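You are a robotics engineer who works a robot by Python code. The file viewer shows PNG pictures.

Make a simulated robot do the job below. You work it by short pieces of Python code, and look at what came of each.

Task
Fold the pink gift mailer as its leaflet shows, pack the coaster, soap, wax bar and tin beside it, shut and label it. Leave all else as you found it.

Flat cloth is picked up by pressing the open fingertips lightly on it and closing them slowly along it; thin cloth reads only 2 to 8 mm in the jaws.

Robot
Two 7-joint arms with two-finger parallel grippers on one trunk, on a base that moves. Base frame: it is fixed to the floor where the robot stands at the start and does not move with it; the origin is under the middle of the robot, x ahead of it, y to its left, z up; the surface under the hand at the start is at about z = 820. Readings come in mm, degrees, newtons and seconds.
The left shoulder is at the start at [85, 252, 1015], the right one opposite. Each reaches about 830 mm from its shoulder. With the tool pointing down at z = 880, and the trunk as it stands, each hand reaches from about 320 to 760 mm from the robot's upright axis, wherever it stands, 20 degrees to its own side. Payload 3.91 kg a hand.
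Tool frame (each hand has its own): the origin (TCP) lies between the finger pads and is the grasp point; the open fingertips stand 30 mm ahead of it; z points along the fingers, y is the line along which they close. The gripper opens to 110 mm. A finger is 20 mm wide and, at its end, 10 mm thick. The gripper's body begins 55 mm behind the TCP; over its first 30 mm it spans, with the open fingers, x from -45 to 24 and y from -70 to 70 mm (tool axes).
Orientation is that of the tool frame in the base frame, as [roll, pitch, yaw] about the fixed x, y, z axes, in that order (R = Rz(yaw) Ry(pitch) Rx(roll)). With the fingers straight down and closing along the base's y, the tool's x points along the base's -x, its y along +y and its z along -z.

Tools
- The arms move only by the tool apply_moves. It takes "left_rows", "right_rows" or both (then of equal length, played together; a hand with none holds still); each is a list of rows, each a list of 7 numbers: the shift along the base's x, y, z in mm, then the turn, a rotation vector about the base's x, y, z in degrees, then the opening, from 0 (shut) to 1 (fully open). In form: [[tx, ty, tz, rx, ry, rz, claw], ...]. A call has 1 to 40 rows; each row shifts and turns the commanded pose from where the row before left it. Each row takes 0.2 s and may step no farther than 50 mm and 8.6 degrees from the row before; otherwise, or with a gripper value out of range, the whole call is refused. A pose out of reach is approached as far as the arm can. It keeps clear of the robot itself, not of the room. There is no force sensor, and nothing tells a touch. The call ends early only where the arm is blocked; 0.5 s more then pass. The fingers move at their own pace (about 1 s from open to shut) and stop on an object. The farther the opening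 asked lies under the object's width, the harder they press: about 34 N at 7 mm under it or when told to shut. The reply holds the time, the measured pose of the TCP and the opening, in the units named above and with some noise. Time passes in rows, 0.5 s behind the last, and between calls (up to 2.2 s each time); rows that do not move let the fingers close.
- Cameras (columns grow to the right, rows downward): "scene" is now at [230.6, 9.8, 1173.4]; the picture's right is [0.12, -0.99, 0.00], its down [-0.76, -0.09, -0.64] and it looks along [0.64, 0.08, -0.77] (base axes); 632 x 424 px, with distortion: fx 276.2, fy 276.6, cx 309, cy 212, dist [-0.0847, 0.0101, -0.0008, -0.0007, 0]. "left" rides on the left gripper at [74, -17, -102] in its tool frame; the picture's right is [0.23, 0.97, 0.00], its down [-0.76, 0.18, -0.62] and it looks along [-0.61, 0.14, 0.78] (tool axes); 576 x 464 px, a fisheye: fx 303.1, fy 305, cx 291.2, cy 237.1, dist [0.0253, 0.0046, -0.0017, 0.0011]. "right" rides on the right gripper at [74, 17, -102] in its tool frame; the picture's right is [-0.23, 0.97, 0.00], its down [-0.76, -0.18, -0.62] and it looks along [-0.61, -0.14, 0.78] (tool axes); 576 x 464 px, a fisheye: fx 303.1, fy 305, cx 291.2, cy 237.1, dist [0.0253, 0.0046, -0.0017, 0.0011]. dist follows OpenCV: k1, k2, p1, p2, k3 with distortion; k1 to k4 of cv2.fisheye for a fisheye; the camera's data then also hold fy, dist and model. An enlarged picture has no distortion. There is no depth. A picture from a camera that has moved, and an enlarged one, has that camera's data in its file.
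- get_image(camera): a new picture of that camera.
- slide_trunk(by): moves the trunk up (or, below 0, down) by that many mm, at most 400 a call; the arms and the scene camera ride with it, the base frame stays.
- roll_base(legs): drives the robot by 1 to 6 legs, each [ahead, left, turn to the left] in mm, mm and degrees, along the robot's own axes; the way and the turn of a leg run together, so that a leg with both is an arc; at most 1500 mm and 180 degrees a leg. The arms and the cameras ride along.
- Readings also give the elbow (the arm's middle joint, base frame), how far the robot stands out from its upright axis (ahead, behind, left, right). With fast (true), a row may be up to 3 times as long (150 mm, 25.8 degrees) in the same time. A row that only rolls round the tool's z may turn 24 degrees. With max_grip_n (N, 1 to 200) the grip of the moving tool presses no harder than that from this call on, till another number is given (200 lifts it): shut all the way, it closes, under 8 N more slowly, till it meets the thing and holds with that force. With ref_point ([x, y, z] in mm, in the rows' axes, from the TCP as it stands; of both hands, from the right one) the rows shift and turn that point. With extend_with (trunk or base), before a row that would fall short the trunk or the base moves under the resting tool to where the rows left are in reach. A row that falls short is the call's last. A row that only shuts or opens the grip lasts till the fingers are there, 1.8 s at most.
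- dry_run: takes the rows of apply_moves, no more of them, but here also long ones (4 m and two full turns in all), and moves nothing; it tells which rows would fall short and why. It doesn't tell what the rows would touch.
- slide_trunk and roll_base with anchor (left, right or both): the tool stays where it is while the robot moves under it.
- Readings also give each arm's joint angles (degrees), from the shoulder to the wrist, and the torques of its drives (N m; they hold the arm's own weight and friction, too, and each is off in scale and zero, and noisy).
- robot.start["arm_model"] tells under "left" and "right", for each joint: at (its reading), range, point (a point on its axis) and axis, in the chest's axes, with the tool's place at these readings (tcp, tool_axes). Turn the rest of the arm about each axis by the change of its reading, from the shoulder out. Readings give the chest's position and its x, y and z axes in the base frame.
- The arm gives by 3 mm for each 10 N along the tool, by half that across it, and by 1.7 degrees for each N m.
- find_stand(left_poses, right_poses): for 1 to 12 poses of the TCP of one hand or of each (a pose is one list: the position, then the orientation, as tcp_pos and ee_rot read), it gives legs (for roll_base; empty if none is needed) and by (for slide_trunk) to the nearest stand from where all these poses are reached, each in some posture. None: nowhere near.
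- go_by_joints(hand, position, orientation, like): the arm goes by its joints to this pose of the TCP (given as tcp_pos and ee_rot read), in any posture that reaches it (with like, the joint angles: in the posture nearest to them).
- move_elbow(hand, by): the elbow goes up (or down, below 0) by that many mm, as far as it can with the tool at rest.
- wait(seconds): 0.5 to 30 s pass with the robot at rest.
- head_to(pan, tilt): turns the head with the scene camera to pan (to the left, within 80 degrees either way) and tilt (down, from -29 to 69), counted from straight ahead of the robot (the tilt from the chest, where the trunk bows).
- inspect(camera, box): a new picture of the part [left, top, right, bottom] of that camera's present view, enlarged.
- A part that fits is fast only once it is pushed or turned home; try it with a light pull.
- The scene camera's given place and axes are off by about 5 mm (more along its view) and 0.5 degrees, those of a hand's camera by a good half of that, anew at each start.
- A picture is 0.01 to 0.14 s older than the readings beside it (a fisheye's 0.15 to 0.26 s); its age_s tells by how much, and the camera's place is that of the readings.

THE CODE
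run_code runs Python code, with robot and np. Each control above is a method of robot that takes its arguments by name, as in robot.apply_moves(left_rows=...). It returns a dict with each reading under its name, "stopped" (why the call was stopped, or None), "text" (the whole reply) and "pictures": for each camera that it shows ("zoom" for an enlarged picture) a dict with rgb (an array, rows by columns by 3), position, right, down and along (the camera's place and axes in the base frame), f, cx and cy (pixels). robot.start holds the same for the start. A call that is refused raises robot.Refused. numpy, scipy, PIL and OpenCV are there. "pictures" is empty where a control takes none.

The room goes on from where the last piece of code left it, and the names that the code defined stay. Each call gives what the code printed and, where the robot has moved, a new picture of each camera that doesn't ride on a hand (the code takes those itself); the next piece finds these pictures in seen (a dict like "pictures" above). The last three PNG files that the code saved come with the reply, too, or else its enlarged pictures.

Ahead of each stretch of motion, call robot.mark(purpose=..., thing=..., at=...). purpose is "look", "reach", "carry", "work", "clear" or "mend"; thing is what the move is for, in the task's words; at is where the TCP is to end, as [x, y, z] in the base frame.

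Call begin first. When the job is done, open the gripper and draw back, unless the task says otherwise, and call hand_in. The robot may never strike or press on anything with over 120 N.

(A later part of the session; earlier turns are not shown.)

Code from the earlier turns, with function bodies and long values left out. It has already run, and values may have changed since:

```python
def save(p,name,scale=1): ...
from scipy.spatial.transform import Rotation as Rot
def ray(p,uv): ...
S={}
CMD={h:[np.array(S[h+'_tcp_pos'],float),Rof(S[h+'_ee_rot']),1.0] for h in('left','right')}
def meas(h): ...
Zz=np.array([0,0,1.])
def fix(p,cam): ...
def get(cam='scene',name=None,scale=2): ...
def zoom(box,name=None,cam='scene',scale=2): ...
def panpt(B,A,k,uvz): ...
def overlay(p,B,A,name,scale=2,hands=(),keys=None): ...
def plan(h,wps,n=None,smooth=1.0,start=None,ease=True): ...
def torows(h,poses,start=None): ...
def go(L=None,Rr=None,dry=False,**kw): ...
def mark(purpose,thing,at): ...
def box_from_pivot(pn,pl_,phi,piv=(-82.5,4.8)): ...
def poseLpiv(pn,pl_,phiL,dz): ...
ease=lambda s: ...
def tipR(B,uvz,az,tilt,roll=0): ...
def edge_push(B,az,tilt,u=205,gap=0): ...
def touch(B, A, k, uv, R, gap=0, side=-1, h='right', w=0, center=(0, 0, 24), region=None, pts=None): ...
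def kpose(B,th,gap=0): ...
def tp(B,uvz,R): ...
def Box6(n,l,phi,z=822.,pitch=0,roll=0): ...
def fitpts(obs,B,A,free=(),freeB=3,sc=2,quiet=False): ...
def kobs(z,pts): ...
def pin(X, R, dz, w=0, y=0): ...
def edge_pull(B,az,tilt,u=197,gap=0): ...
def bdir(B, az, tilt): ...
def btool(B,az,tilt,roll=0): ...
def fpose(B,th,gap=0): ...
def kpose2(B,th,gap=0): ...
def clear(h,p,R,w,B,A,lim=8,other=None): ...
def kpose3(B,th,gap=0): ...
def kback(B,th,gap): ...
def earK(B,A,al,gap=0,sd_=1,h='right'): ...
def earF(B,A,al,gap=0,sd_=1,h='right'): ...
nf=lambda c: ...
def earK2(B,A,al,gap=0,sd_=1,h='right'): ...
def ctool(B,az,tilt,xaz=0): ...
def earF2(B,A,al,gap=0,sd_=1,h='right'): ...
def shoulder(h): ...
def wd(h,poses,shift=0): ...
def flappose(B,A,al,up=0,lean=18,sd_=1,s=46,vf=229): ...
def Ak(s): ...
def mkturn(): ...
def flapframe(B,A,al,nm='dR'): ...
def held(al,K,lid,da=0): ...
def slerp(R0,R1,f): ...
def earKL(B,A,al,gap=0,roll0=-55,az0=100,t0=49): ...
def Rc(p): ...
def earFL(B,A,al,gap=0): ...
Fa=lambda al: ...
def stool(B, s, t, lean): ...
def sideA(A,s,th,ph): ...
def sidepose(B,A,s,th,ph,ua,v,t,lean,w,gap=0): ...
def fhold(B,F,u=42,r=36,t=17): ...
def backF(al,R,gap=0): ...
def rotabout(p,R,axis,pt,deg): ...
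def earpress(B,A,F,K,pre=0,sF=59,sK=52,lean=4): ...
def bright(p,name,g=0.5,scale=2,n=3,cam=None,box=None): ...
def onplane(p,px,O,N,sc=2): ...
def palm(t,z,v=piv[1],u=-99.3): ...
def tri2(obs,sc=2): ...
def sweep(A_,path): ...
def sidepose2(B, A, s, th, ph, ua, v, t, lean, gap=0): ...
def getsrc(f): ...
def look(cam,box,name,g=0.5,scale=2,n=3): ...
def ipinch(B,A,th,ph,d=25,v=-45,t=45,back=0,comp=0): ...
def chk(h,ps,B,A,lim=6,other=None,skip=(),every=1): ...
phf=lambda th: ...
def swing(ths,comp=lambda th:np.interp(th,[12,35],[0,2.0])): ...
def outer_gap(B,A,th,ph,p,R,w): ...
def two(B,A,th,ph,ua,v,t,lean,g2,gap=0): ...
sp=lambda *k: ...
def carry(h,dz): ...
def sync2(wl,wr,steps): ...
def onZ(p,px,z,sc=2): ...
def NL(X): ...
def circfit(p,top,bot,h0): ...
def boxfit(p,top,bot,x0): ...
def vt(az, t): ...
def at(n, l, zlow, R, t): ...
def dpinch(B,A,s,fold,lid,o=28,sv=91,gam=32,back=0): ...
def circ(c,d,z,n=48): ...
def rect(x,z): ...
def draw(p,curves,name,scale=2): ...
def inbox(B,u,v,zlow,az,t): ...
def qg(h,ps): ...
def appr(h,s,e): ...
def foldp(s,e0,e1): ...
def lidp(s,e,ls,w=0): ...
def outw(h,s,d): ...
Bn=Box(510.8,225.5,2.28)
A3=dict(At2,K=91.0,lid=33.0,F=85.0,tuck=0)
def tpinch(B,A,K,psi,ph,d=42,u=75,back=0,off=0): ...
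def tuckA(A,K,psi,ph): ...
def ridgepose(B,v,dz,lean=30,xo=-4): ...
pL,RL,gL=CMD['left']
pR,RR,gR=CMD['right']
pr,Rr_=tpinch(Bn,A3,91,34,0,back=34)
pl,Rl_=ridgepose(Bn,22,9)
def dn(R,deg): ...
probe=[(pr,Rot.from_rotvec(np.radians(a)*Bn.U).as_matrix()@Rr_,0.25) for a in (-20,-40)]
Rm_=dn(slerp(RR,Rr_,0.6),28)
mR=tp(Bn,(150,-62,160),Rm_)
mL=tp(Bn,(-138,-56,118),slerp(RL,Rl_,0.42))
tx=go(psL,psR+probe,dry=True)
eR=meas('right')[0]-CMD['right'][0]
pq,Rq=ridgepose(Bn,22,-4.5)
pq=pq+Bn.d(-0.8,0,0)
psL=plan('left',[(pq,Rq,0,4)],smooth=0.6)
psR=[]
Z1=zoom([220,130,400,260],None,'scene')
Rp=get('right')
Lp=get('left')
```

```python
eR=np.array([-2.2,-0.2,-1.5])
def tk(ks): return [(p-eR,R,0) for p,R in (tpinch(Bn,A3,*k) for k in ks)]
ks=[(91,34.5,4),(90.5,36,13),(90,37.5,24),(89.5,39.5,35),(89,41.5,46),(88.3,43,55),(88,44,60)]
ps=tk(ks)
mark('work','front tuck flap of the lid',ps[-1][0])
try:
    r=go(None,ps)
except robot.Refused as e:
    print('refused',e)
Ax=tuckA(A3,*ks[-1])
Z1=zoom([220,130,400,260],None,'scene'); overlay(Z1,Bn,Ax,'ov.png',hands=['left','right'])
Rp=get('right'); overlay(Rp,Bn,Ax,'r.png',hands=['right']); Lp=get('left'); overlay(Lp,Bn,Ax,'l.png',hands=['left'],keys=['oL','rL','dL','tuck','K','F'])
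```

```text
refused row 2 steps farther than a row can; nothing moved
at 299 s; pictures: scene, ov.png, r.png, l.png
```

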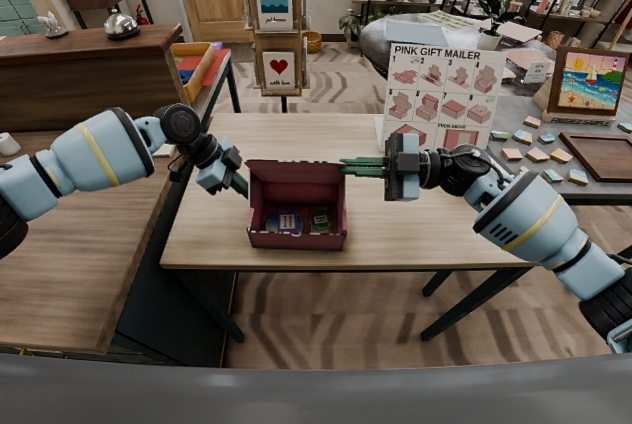

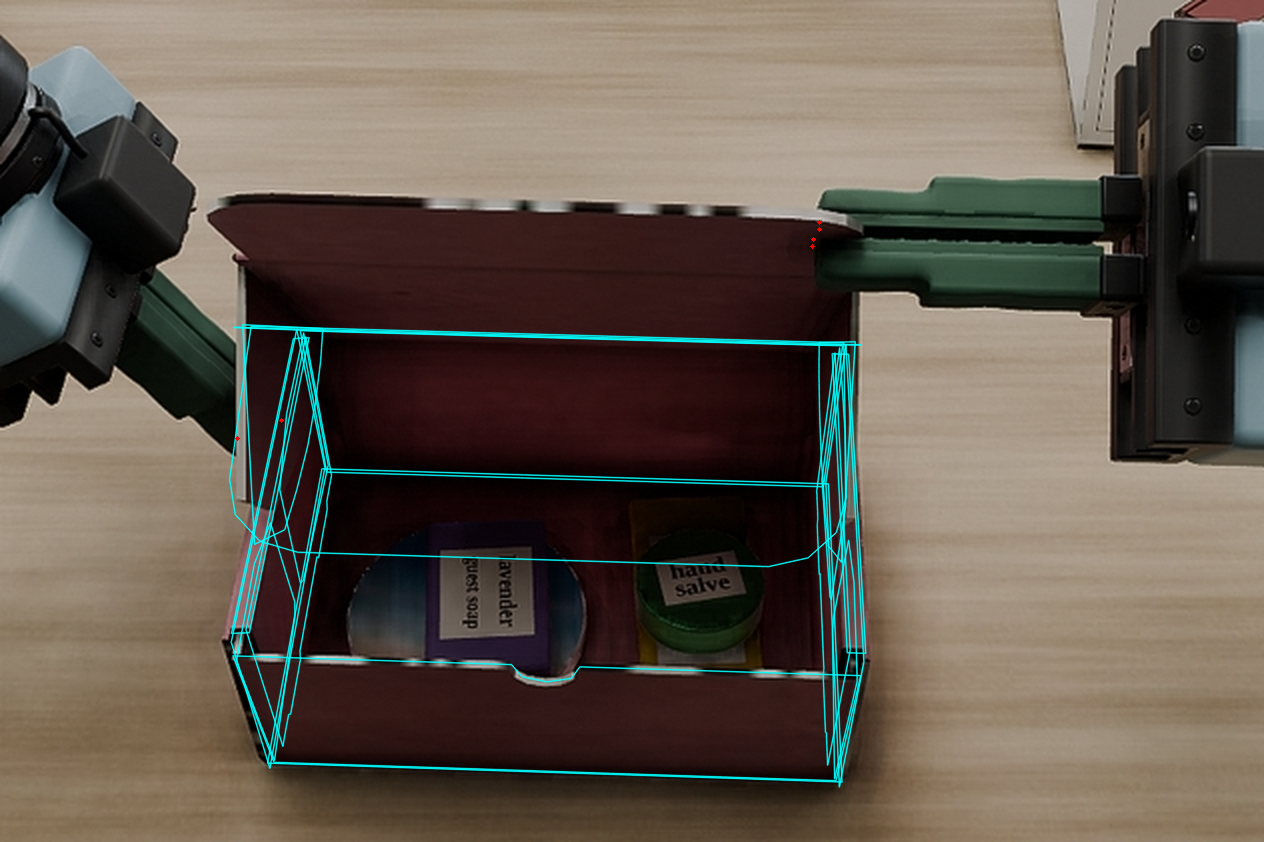

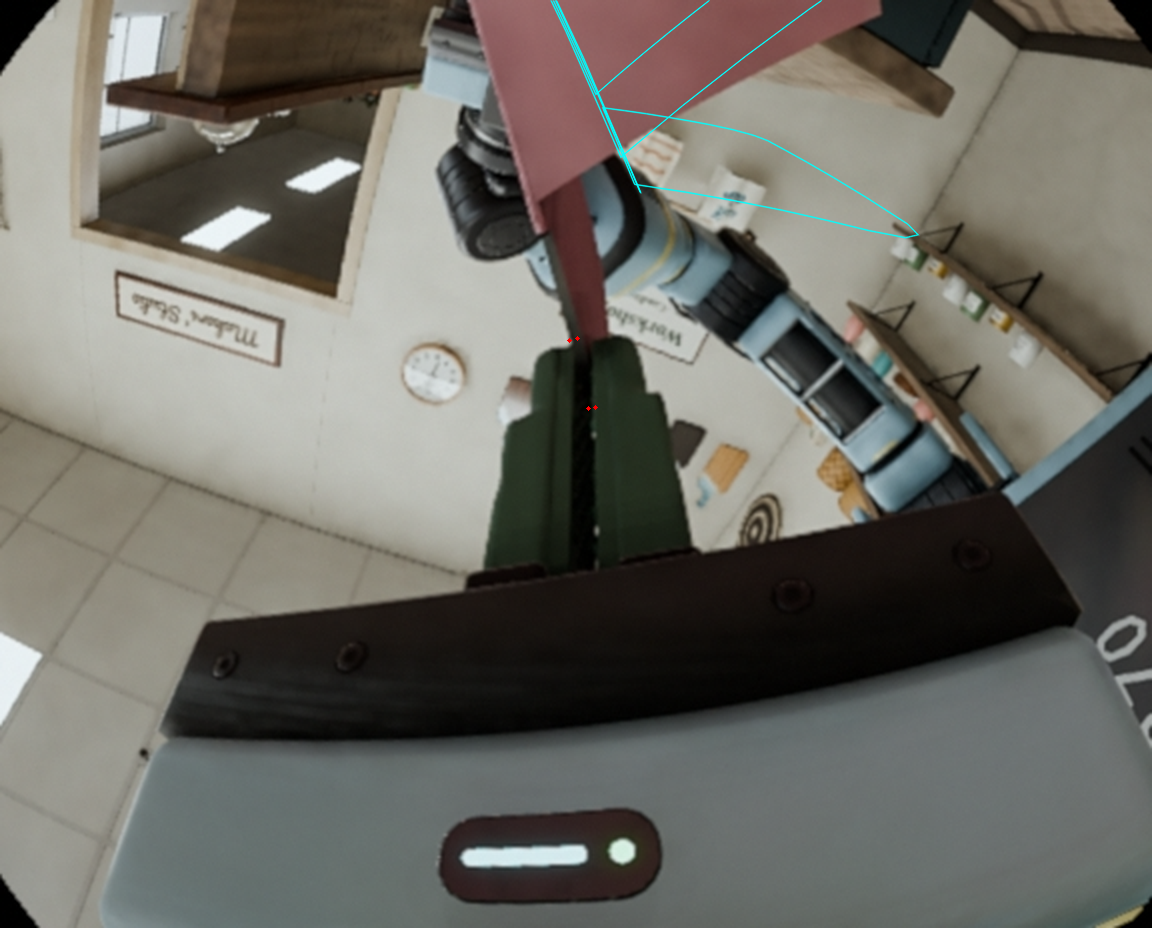

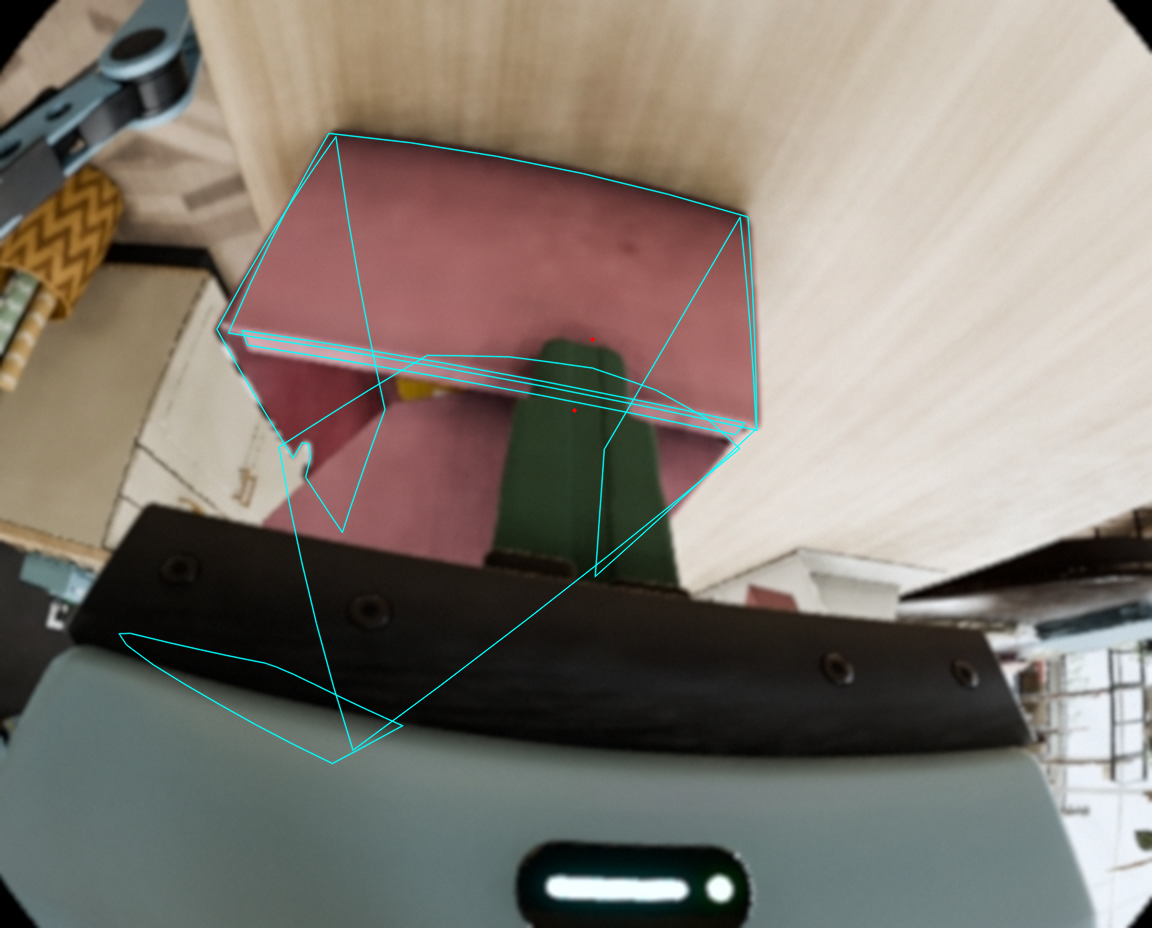

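```python
def kpath(a,b,n,ease=(0.5,0.5)):
    w=np.ones(n); w[0]=ease[0]; w[-1]=ease[1]; f=np.cumsum(w)/w.sum()
    return [tuple(np.array(a)+(np.array(b)-np.array(a))*x) for x in f]
ks=kpath((91,34,0),(88,44,60),10)
ps=tk(ks)
mark('work','front tuck flap of the lid',ps[-1][0])
r=go(None,ps)
Ax=tuckA(A3,*ks[-1])
Z1=zoom([220,130,400,260],None,'scene'); overlay(Z1,Bn,Ax,'ov.png',hands=['left','right'])
Rp=get('right'); overlay(Rp,Bn,Ax,'r.png',hands=['right']); Lp=get('left'); overlay(Lp,Bn,Ax,'l.png',hands=['left'],keys=['oL','rL','dL','tuck','K','F'])
```

```text
left tcp [630.1 112.2 925.6] rot [180.0, 30.3, 65.3] w 0.0 err [-0.4 -0.2  5.3] 0.5 q [93.5, 33.6, -85.6, 75.2, 104.3, -64.6, -57.2]
right tcp [455.6 -57.6 988.6] rot [-89.7, -14.5, -25.4] w 1.9 err [-3.5  0.8 -0.4] 0.6 q [47.6, 35.5, -38.1, 94.3, -50.0, 54.8, -5.9]
at 301 s; pictures: scene, ov.png, r.png, l.png
```

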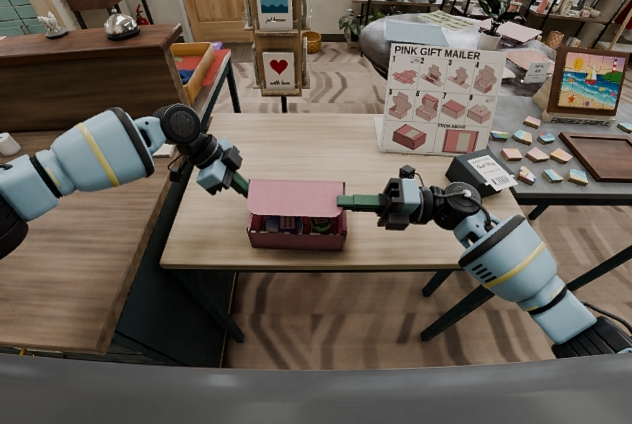

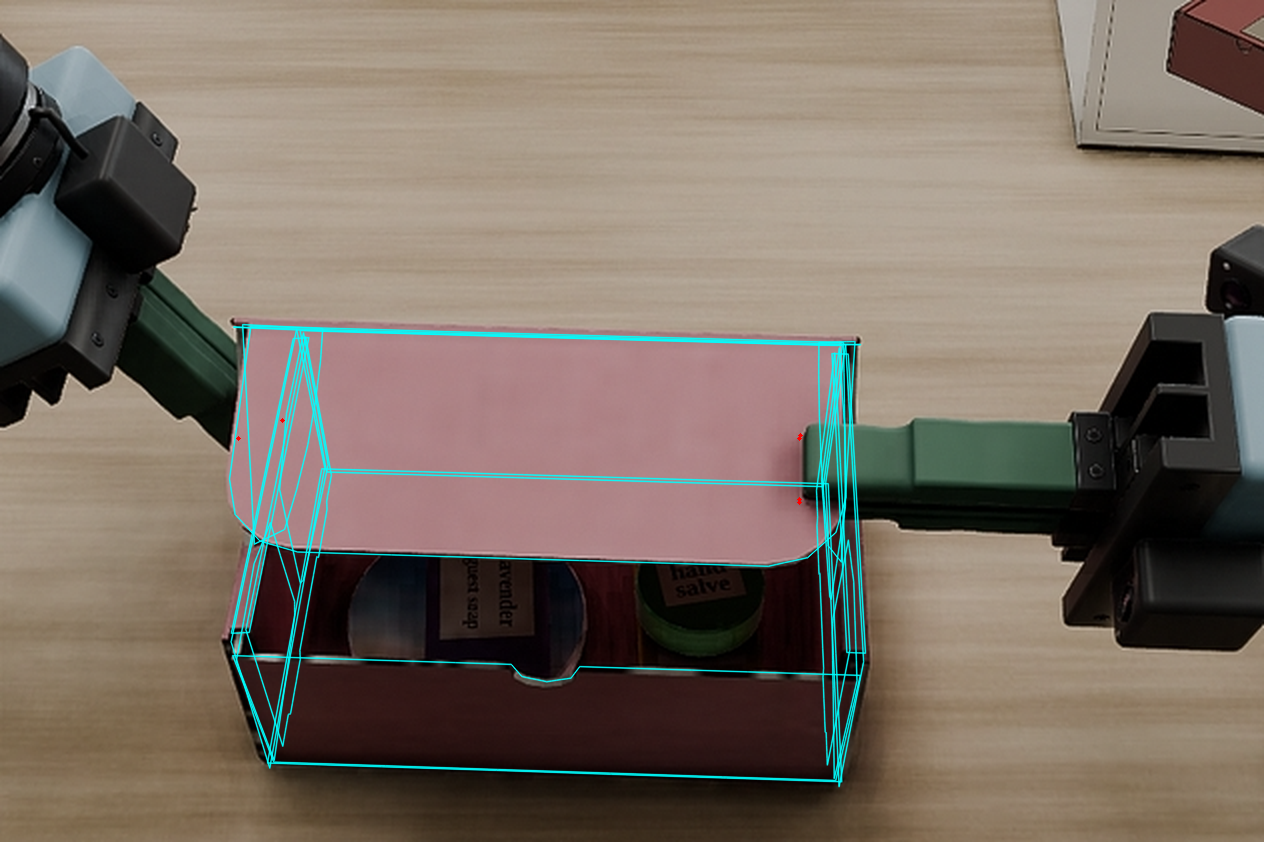

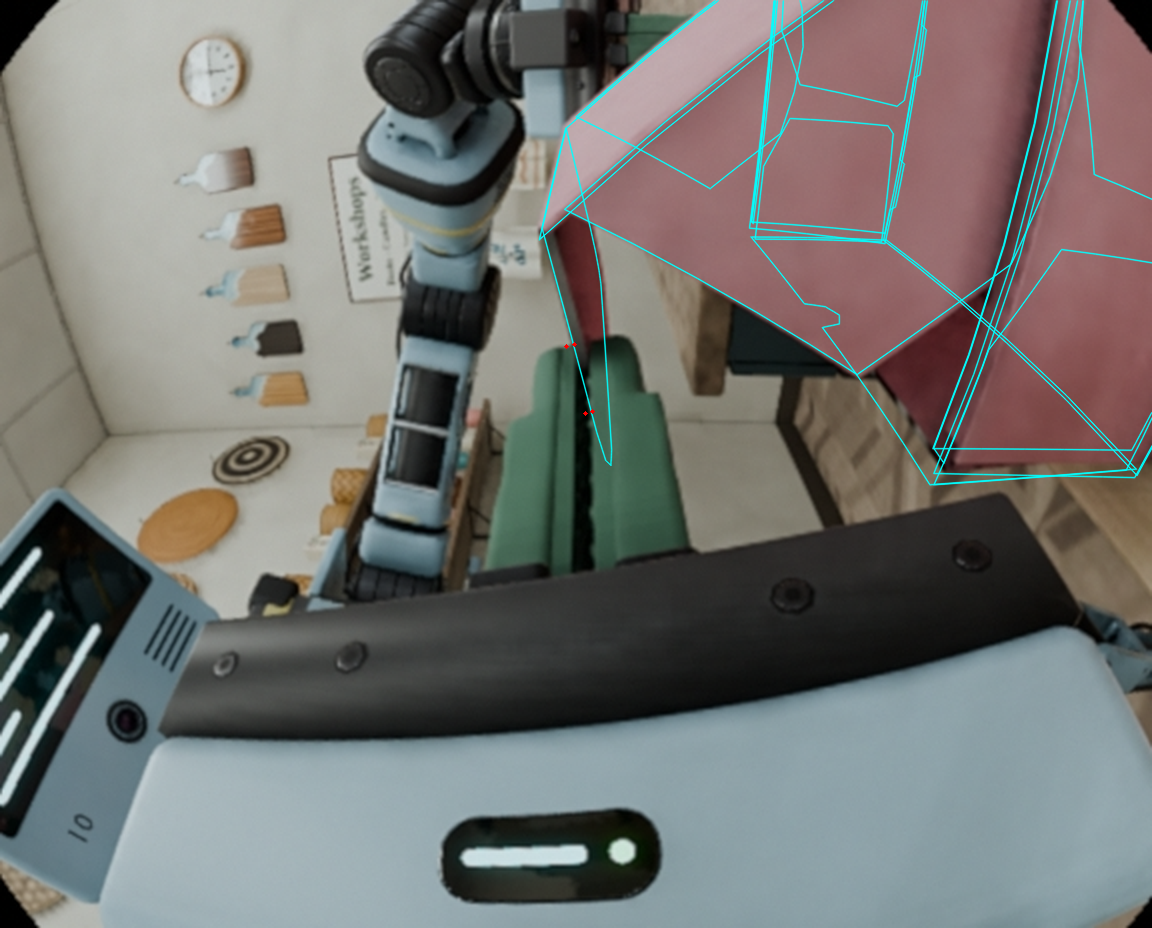

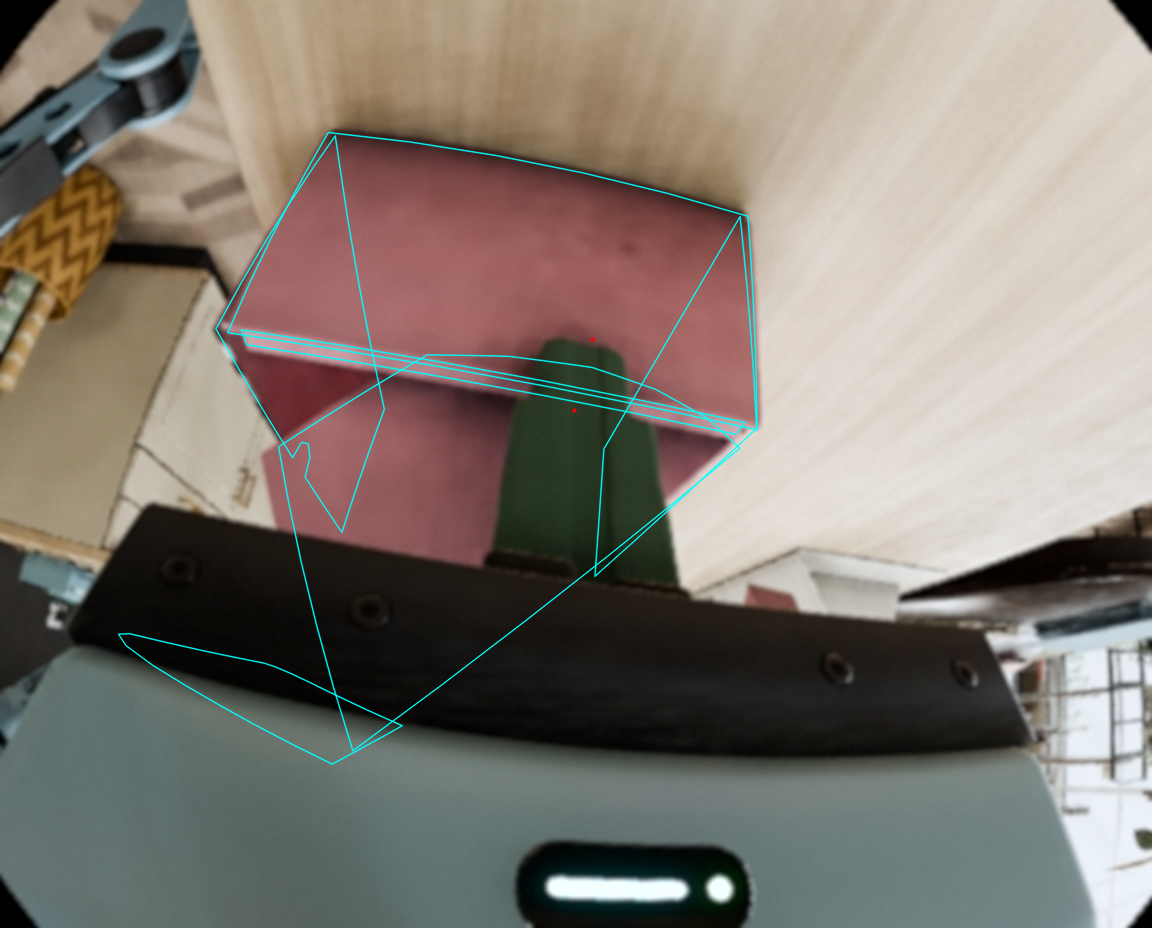

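```python
eR=np.array([-3.5,0.8,-0.6])
ks=kpath((88,44,60),(86.3,55,98),8)
ps=tk(ks)
mark('work','front tuck flap of the lid',ps[-1][0])
r=go(None,ps)
Ax=tuckA(A3,*ks[-1])
Z1=zoom([235,170,385,270],None,'scene'); overlay(Z1,Bn,Ax,'ov.png',hands=['left','right'],keys=['tuck','F','lid','oR','oL'])
Rp=get('right','r.png'); Lz=fix(look('left',[70,120,220,290],'l.png',g=0.7),'left')
```

```text
left tcp [630.2 112.1 925.6] rot [179.9, 30.3, 65.3] w 0.0 err [-0.3 -0.3  5.3] 0.5 q [93.5, 33.6, -85.6, 75.2, 104.3, -64.6, -57.2]
right tcp [460.4 -61.  941.1] rot [-89.8, -63.3, -25.1] w 1.9 err [-6.6  1.4  0.1] 0.4 q [42.7, 27.5, -30.4, 85.7, -57.2, 63.8, -58.3]
at 303 s; pictures: scene, ov.png, r.png, l.png
```

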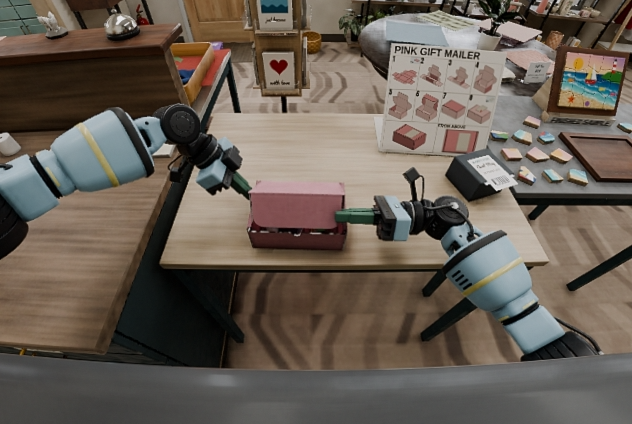

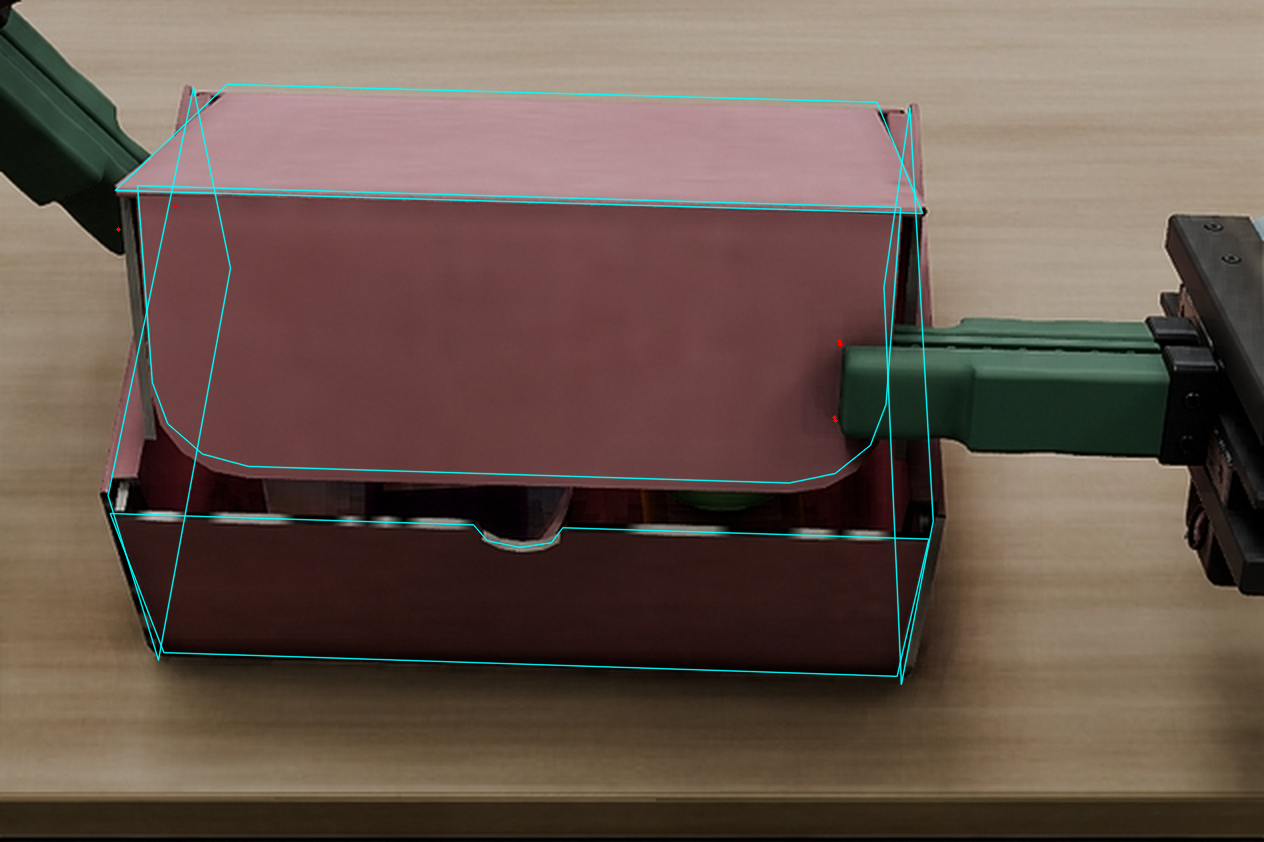

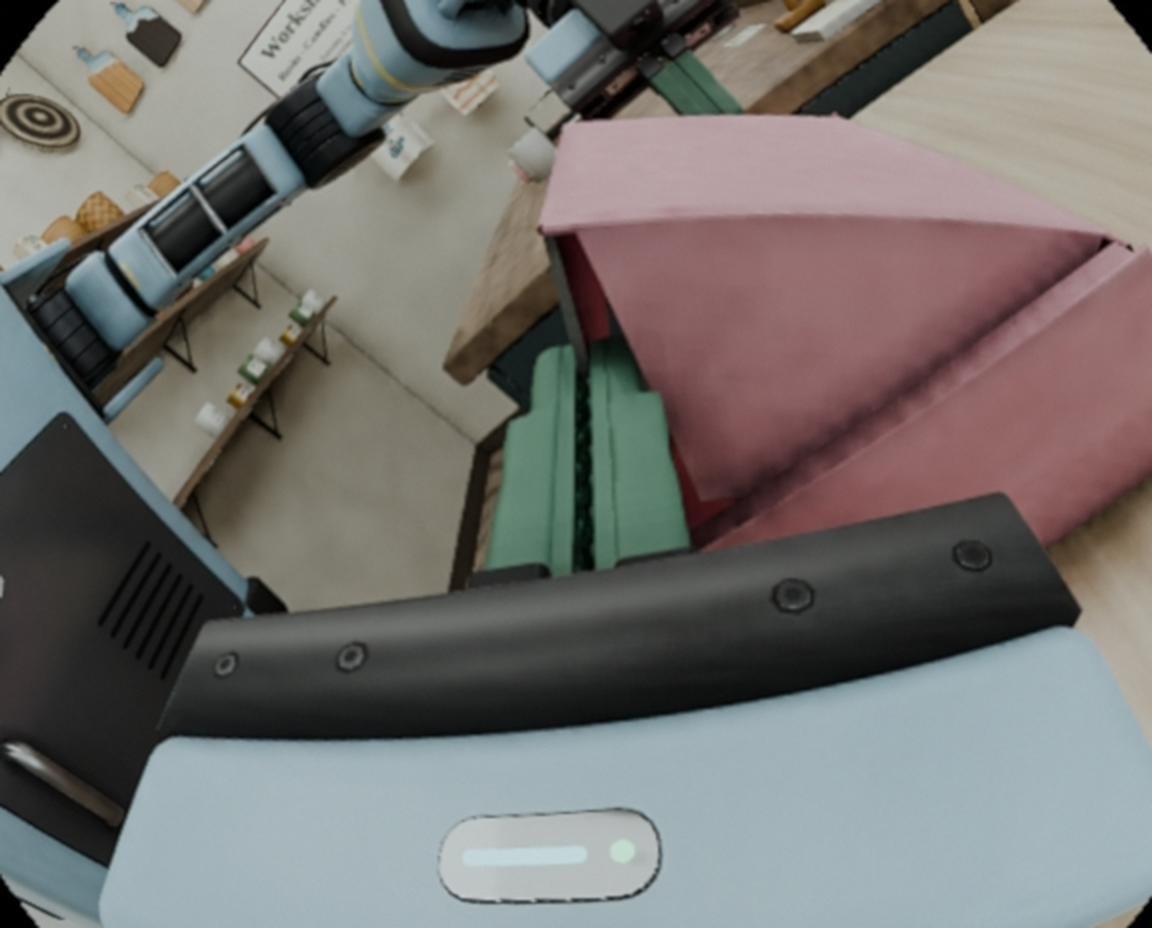

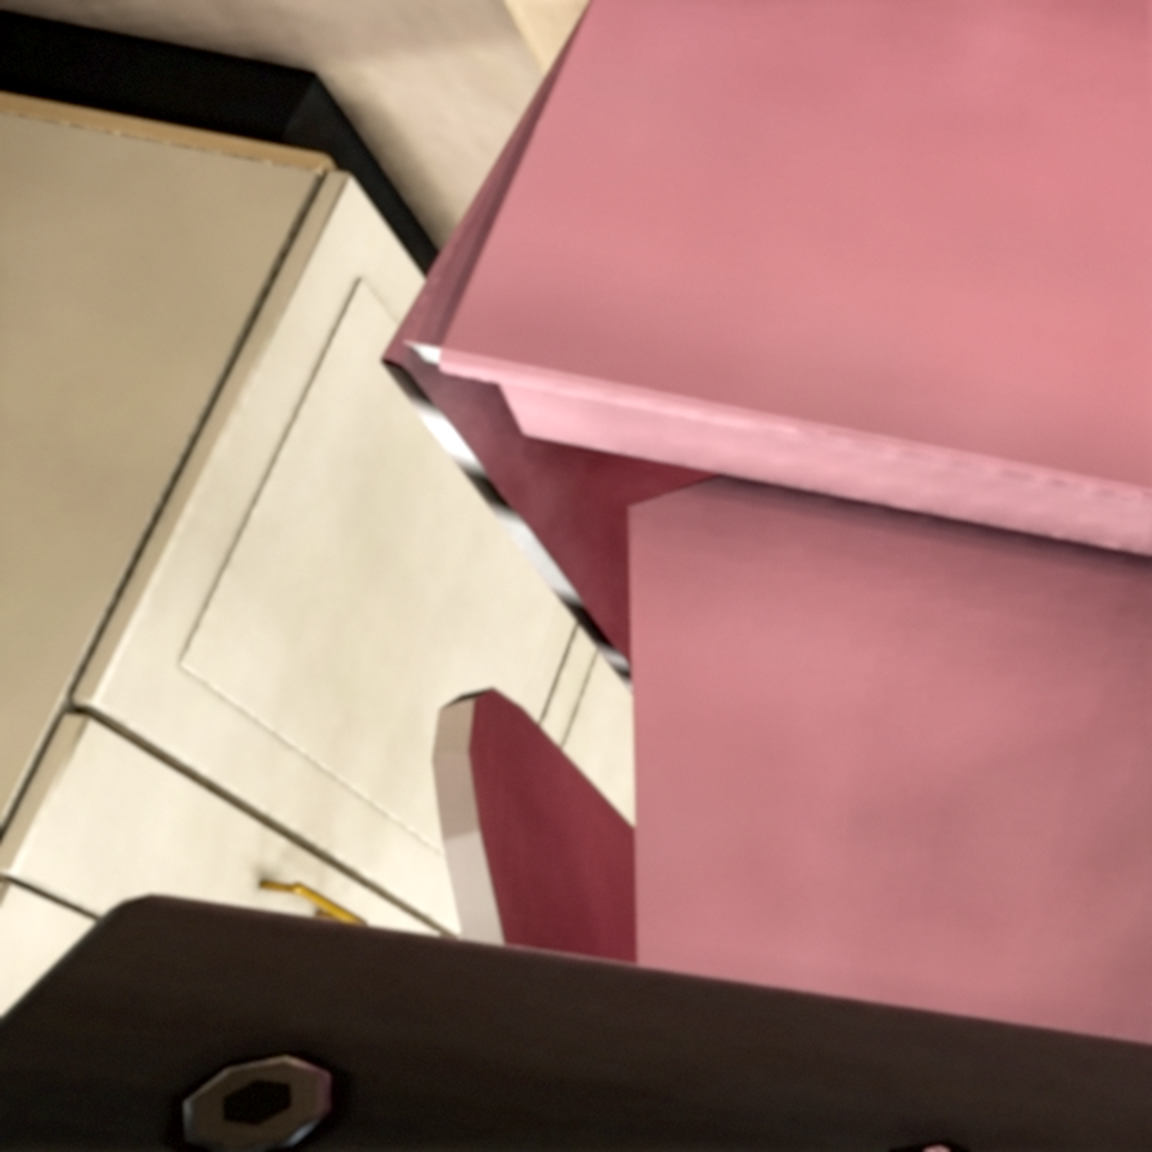

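```python
def plane(p,a,b,sc=2):
    d1=ray(p,(np.array(a)+.5)/sc-.5)[0]; d2=ray(p,(np.array(b)+.5)/sc-.5)[0]; n=np.cross(d1,d2); n/=np.linalg.norm(n); return n,n@np.array(p['position'])
def line_at(pl1,pl2,u):
    A_=np.array([pl1[0],pl2[0],Bn.U]); b_=np.array([pl1[1],pl2[1],Bn.U@Bn.p(u,0,0)]); return Bn.inv(np.linalg.solve(A_,b_)).round(1)
Zs=fix(look('scene',[245,208,355,258],'zs.png',g=0.55),'scene')
save(Z1,'z1.png',2)
overlay(Lz,Bn,Ax,'lo.png',keys=['tuck','F','oL','dL'])
```

```text
at 303 s; pictures: zs.png, z1.png, lo.png
```

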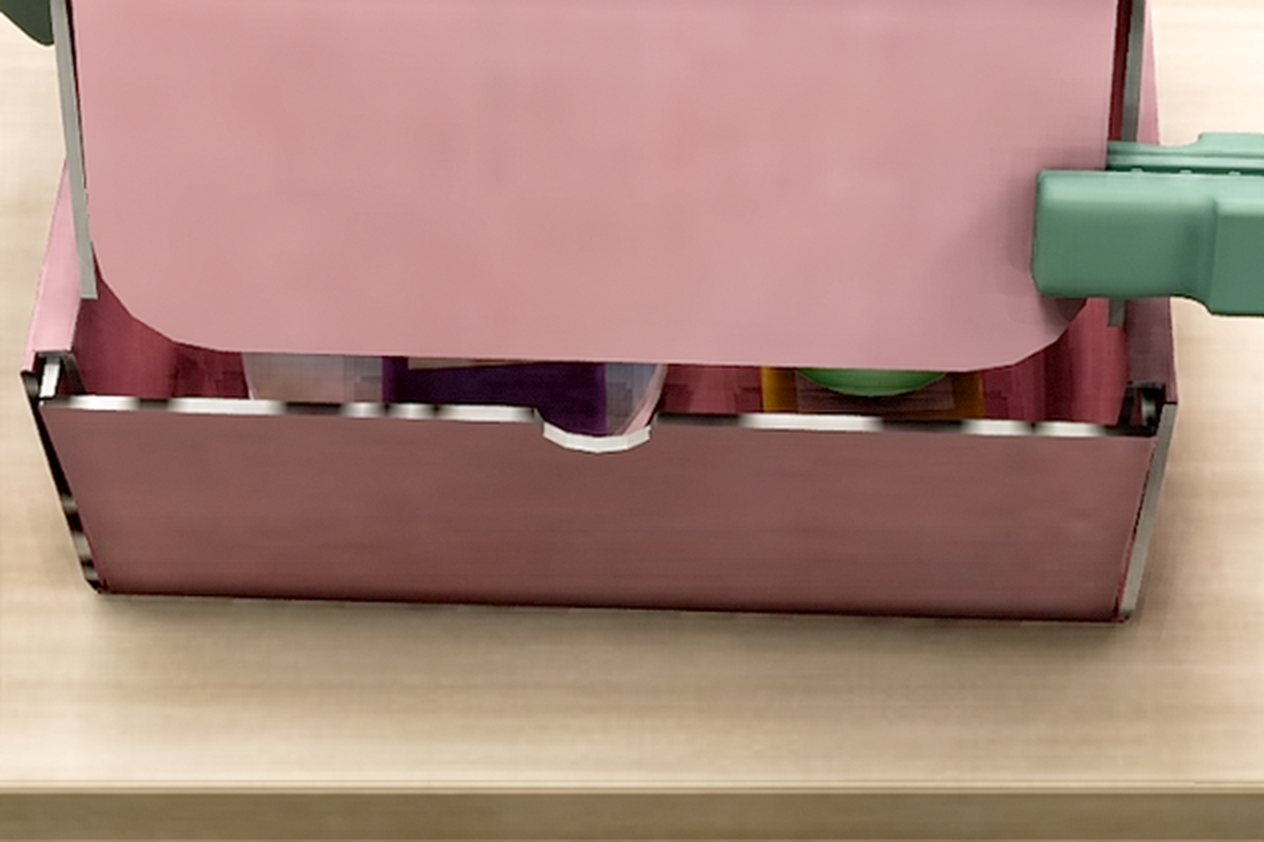

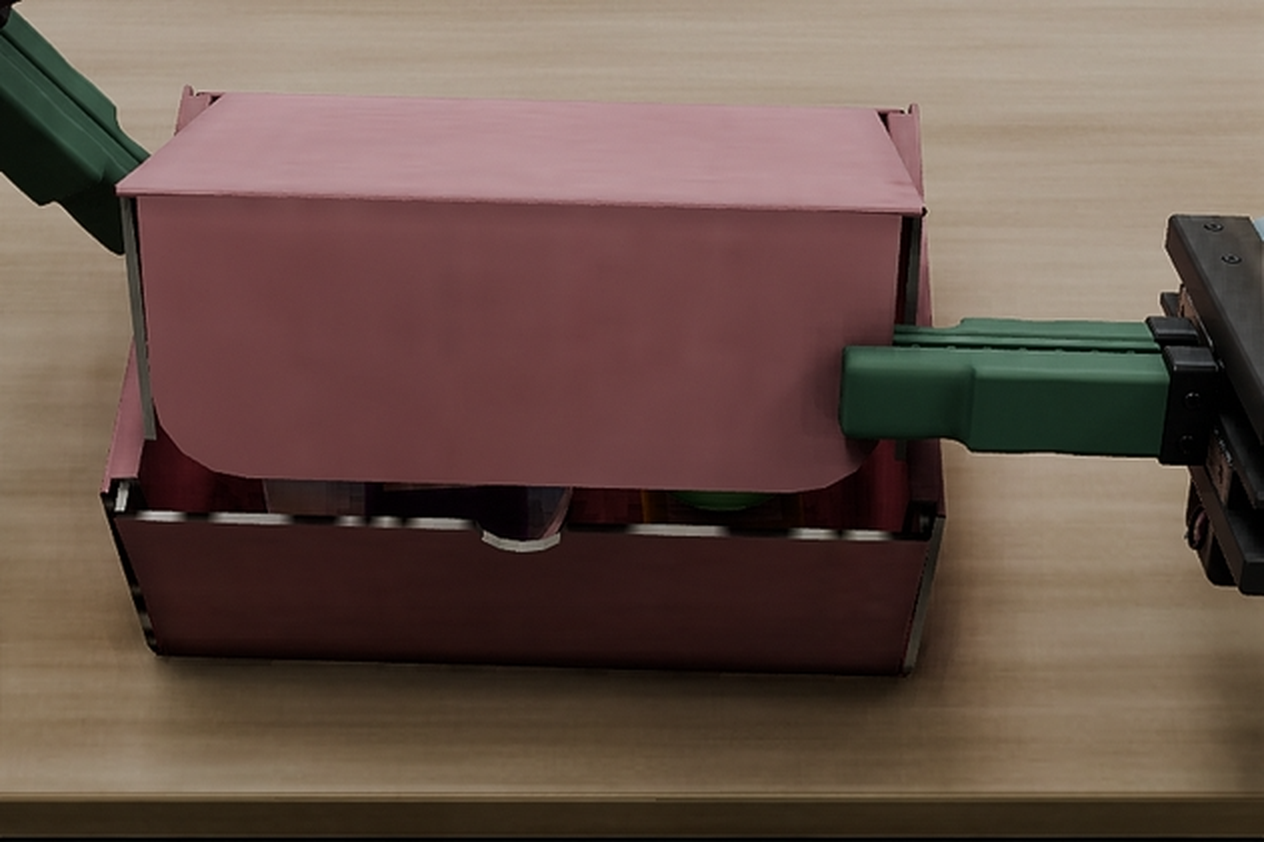

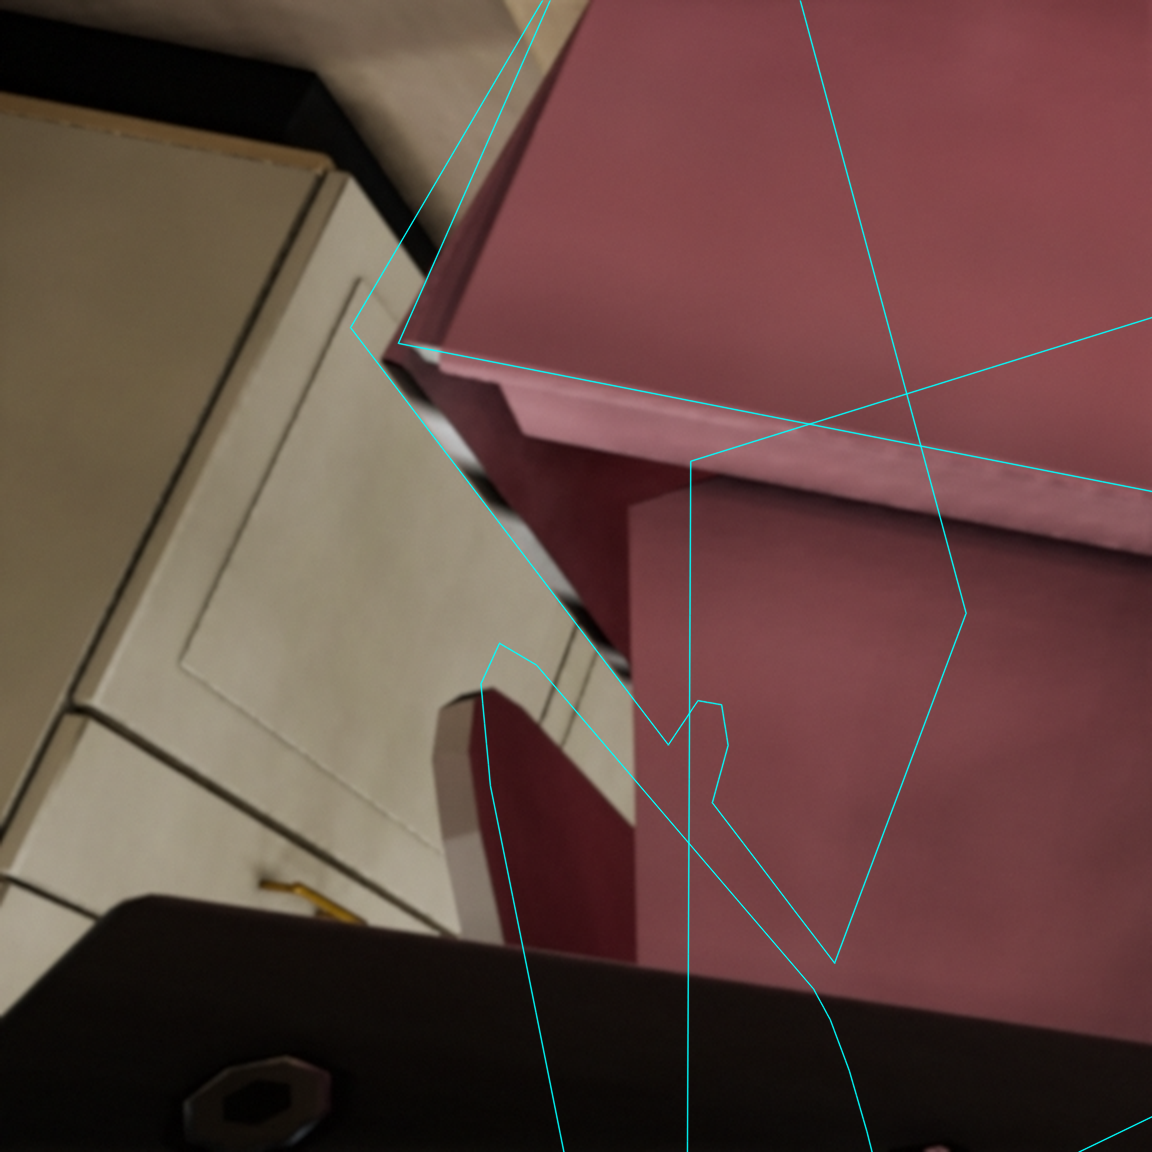

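```python
tO_s=plane(Zs,(235,351),(965,371)); tI_l=plane(Lz,(520,706),(635,828))
fI_s=plane(Zs,(70,395),(1100,423)); fO_s=plane(Zs,(70,408),(1100,436)); fI_l=plane(Lz,(402,366),(630,662)); fO_l=plane(Lz,(386,362),(632,683))
for u in (-60,0): print(u,'tuck(mixed)',line_at(tO_s,tI_l,u),'F in',line_at(fI_s,fI_l,u),'F out',line_at(fO_s,fO_l,u))
# with the known height of the wall top
for u,px in ((-90,(100,396)),(90,(1090,423))): print(Bn.inv(onZ(Zs,px,822+78)).round(1))
obs=kobs(Z1,[('lid',(-93,283.5,-2),(117,189)),('lid',(93,283.5,-2),(923,211)),('lid',(-93,148.5,-2),(222,94)),('lid',(93,148.5,-2),(880,111))])+kobs(Zs,[('tuck',(-66,356,-2.2),(225,350)),('tuck',(66,356,-2.2),(975,371)),('F',(0,-137,-0.9),(597,443)),('base',(-101,-70.3,-1.5),(100,593)),('base',(101,-70.3,-1.5),(1122,620)),('dL',(-162.5,251,-0.9),(88,298)),('dR',(162.5,251,-0.9),(1115,324))])+kobs(Lz,[('dL',(-162.5,251,-2.2),(628,507)),('tuck',(-66,356,0.4),(520,706)),('F',(-101,-148,-2.2),(385,360))])
Bt,At=fitpts(obs,Bn,Ax,free=['K','lid','F','tuck'],freeB=3)
print(Bt.inv(panpt(Bt,At,'tuck',(0,356,-2.2))).round(1),Bt.inv(panpt(Bt,At,'F',(30,-148,0.4))).round(1),Bt.inv(panpt(Bt,At,'K',(0,148.5,-0.9))).round(1))
pm,Rm=meas('right'); print('tip',Bt.inv(pm+30*Rm[:,2]).round(1),np.degrees(np.arctan2(*(Bt.R.T@-Rm[:,0])[[1,2]]*[-1,1])))
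print(S['right_joint torques'],S['left_joint torques'])
```

```text
-60 tuck(mixed) [-60.  -73.   92.1] F in [-60.  -73.2  77. ] F out [-60.  -75.5  76.3]
0 tuck(mixed) [ -0.  -72.6  92. ] F in [ -0.  -72.6  76.5] F out [ -0.  -75.1  76.2]
[-88.9 -74.   78. ]
[ 89.7 -73.2  78. ]
Box(513.1,224.2,2.11,822.0) pitch 0.0 roll 0.0 {'K': 92.4, 'lid': 51.2, 'F': 85.5, 'eFL': 89.1, 'eFR': 89.1, 'eKR': 89.1, 'eKL': 89.1, 'dR': 89.0, 'dL': 88.5, 'oL': 90.0, 'rL': 83.0, 'iL': 97.0, 'oR': 90.0, 'rR': 90.0, 'iR': 90.0, 'tuck': 100.5} res [0.7 1.8 1.5 0.6 0.6 0.8 1.6 2.7 1.2 0.4 1.3 3.3 2.3 2. ]
[ -0.  -75.7  94.1] [ 30. -74.  78.] [-0.  65.7 78.5]
tip [ 74.3 -61.3 119.1] 153.30012846861175
[13.5, 3.41, 4.56, 4.14, 0.0, -0.99, -0.21] [14.03, -0.39, 4.28, 1.3, -0.44, -0.05, -0.04]
at 303 s; pictures: none, as the robot has not moved
```

```python
Rz_=fix(look('right',[255,100,385,270],'rz.png',g=0.7),'right')
```

```text
at 303 s; pictures: rz.png
```

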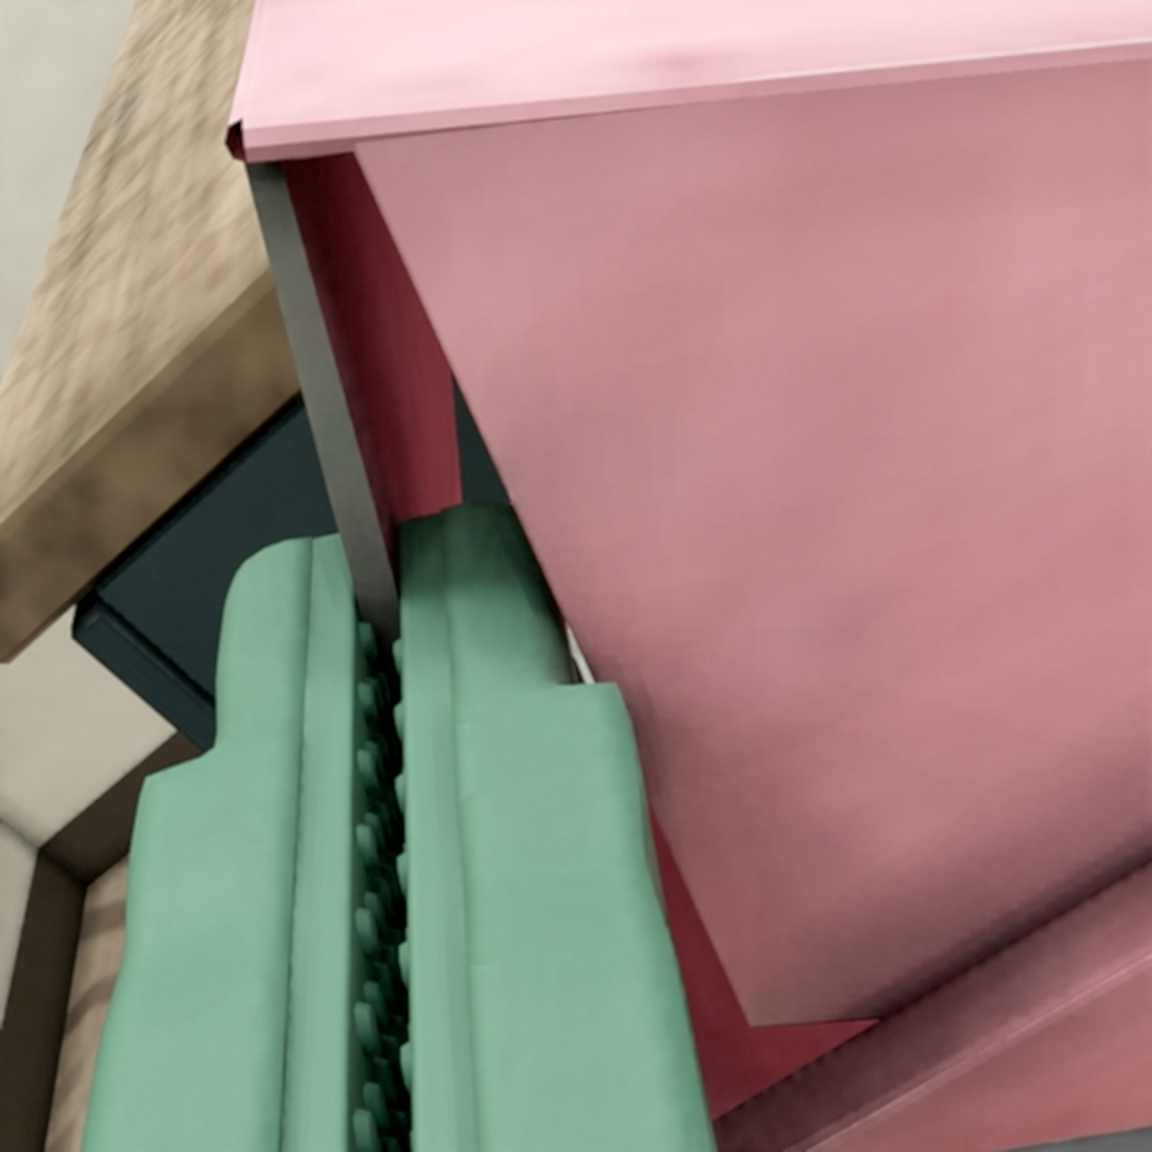

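```python
cr=panpt(Bt,At,'lid',(0,283.5,-0.9)); hg=panpt(Bt,At,'K',(0,148.5,-0.9))
p0,R0,_=CMD['right']
def tmove(p0,R0,dphi,dpsi,back):
    p,R=rotabout(p0,R0,Bt.U,cr,dphi); p,R=rotabout(p,R,Bt.U,hg,dpsi); return p+Bt.d(0,back,0),R
psR=[(*tmove(p0,R0,2.6*f,2.8*f,3*f),0) for f in (0,0.35,0.7,1)]
pl=CMD['left'][0]-Zz*4
psL=[(CMD['left'][0]-Zz*2.5,Rq,0)]+[(pl,Rq,0)]*3
mark('work','front tuck flap of the lid',psR[-1][0])
r=go(psL,psR)
Zs=fix(look('scene',[245,208,355,258],'zs.png',g=0.55),'scene'); Lz=fix(look('left',[70,120,220,290],'l.png',g=0.7),'left')
Rz_=fix(look('right',[255,100,385,270],'rz.png',g=0.7,scale=1),'right')
```

```text
left tcp [629.9 111.5 925.2] rot [179.7, 30.8, 65.3] w 0.0 err [-0.6 -0.9  8.9] 1.0 q [93.3, 33.6, -85.4, 74.9, 104.4, -64.4, -57.6]
right tcp [463.9 -63.5 933.5] rot [-90.1, -68.4, -24.8] w 1.9 err [-5.8  0.2 -1.2] 0.2 q [42.7, 26.4, -29.8, 83.7, -57.9, 65.0, -64.4]
at 304 s; pictures: scene, zs.png, l.png, rz.png
```

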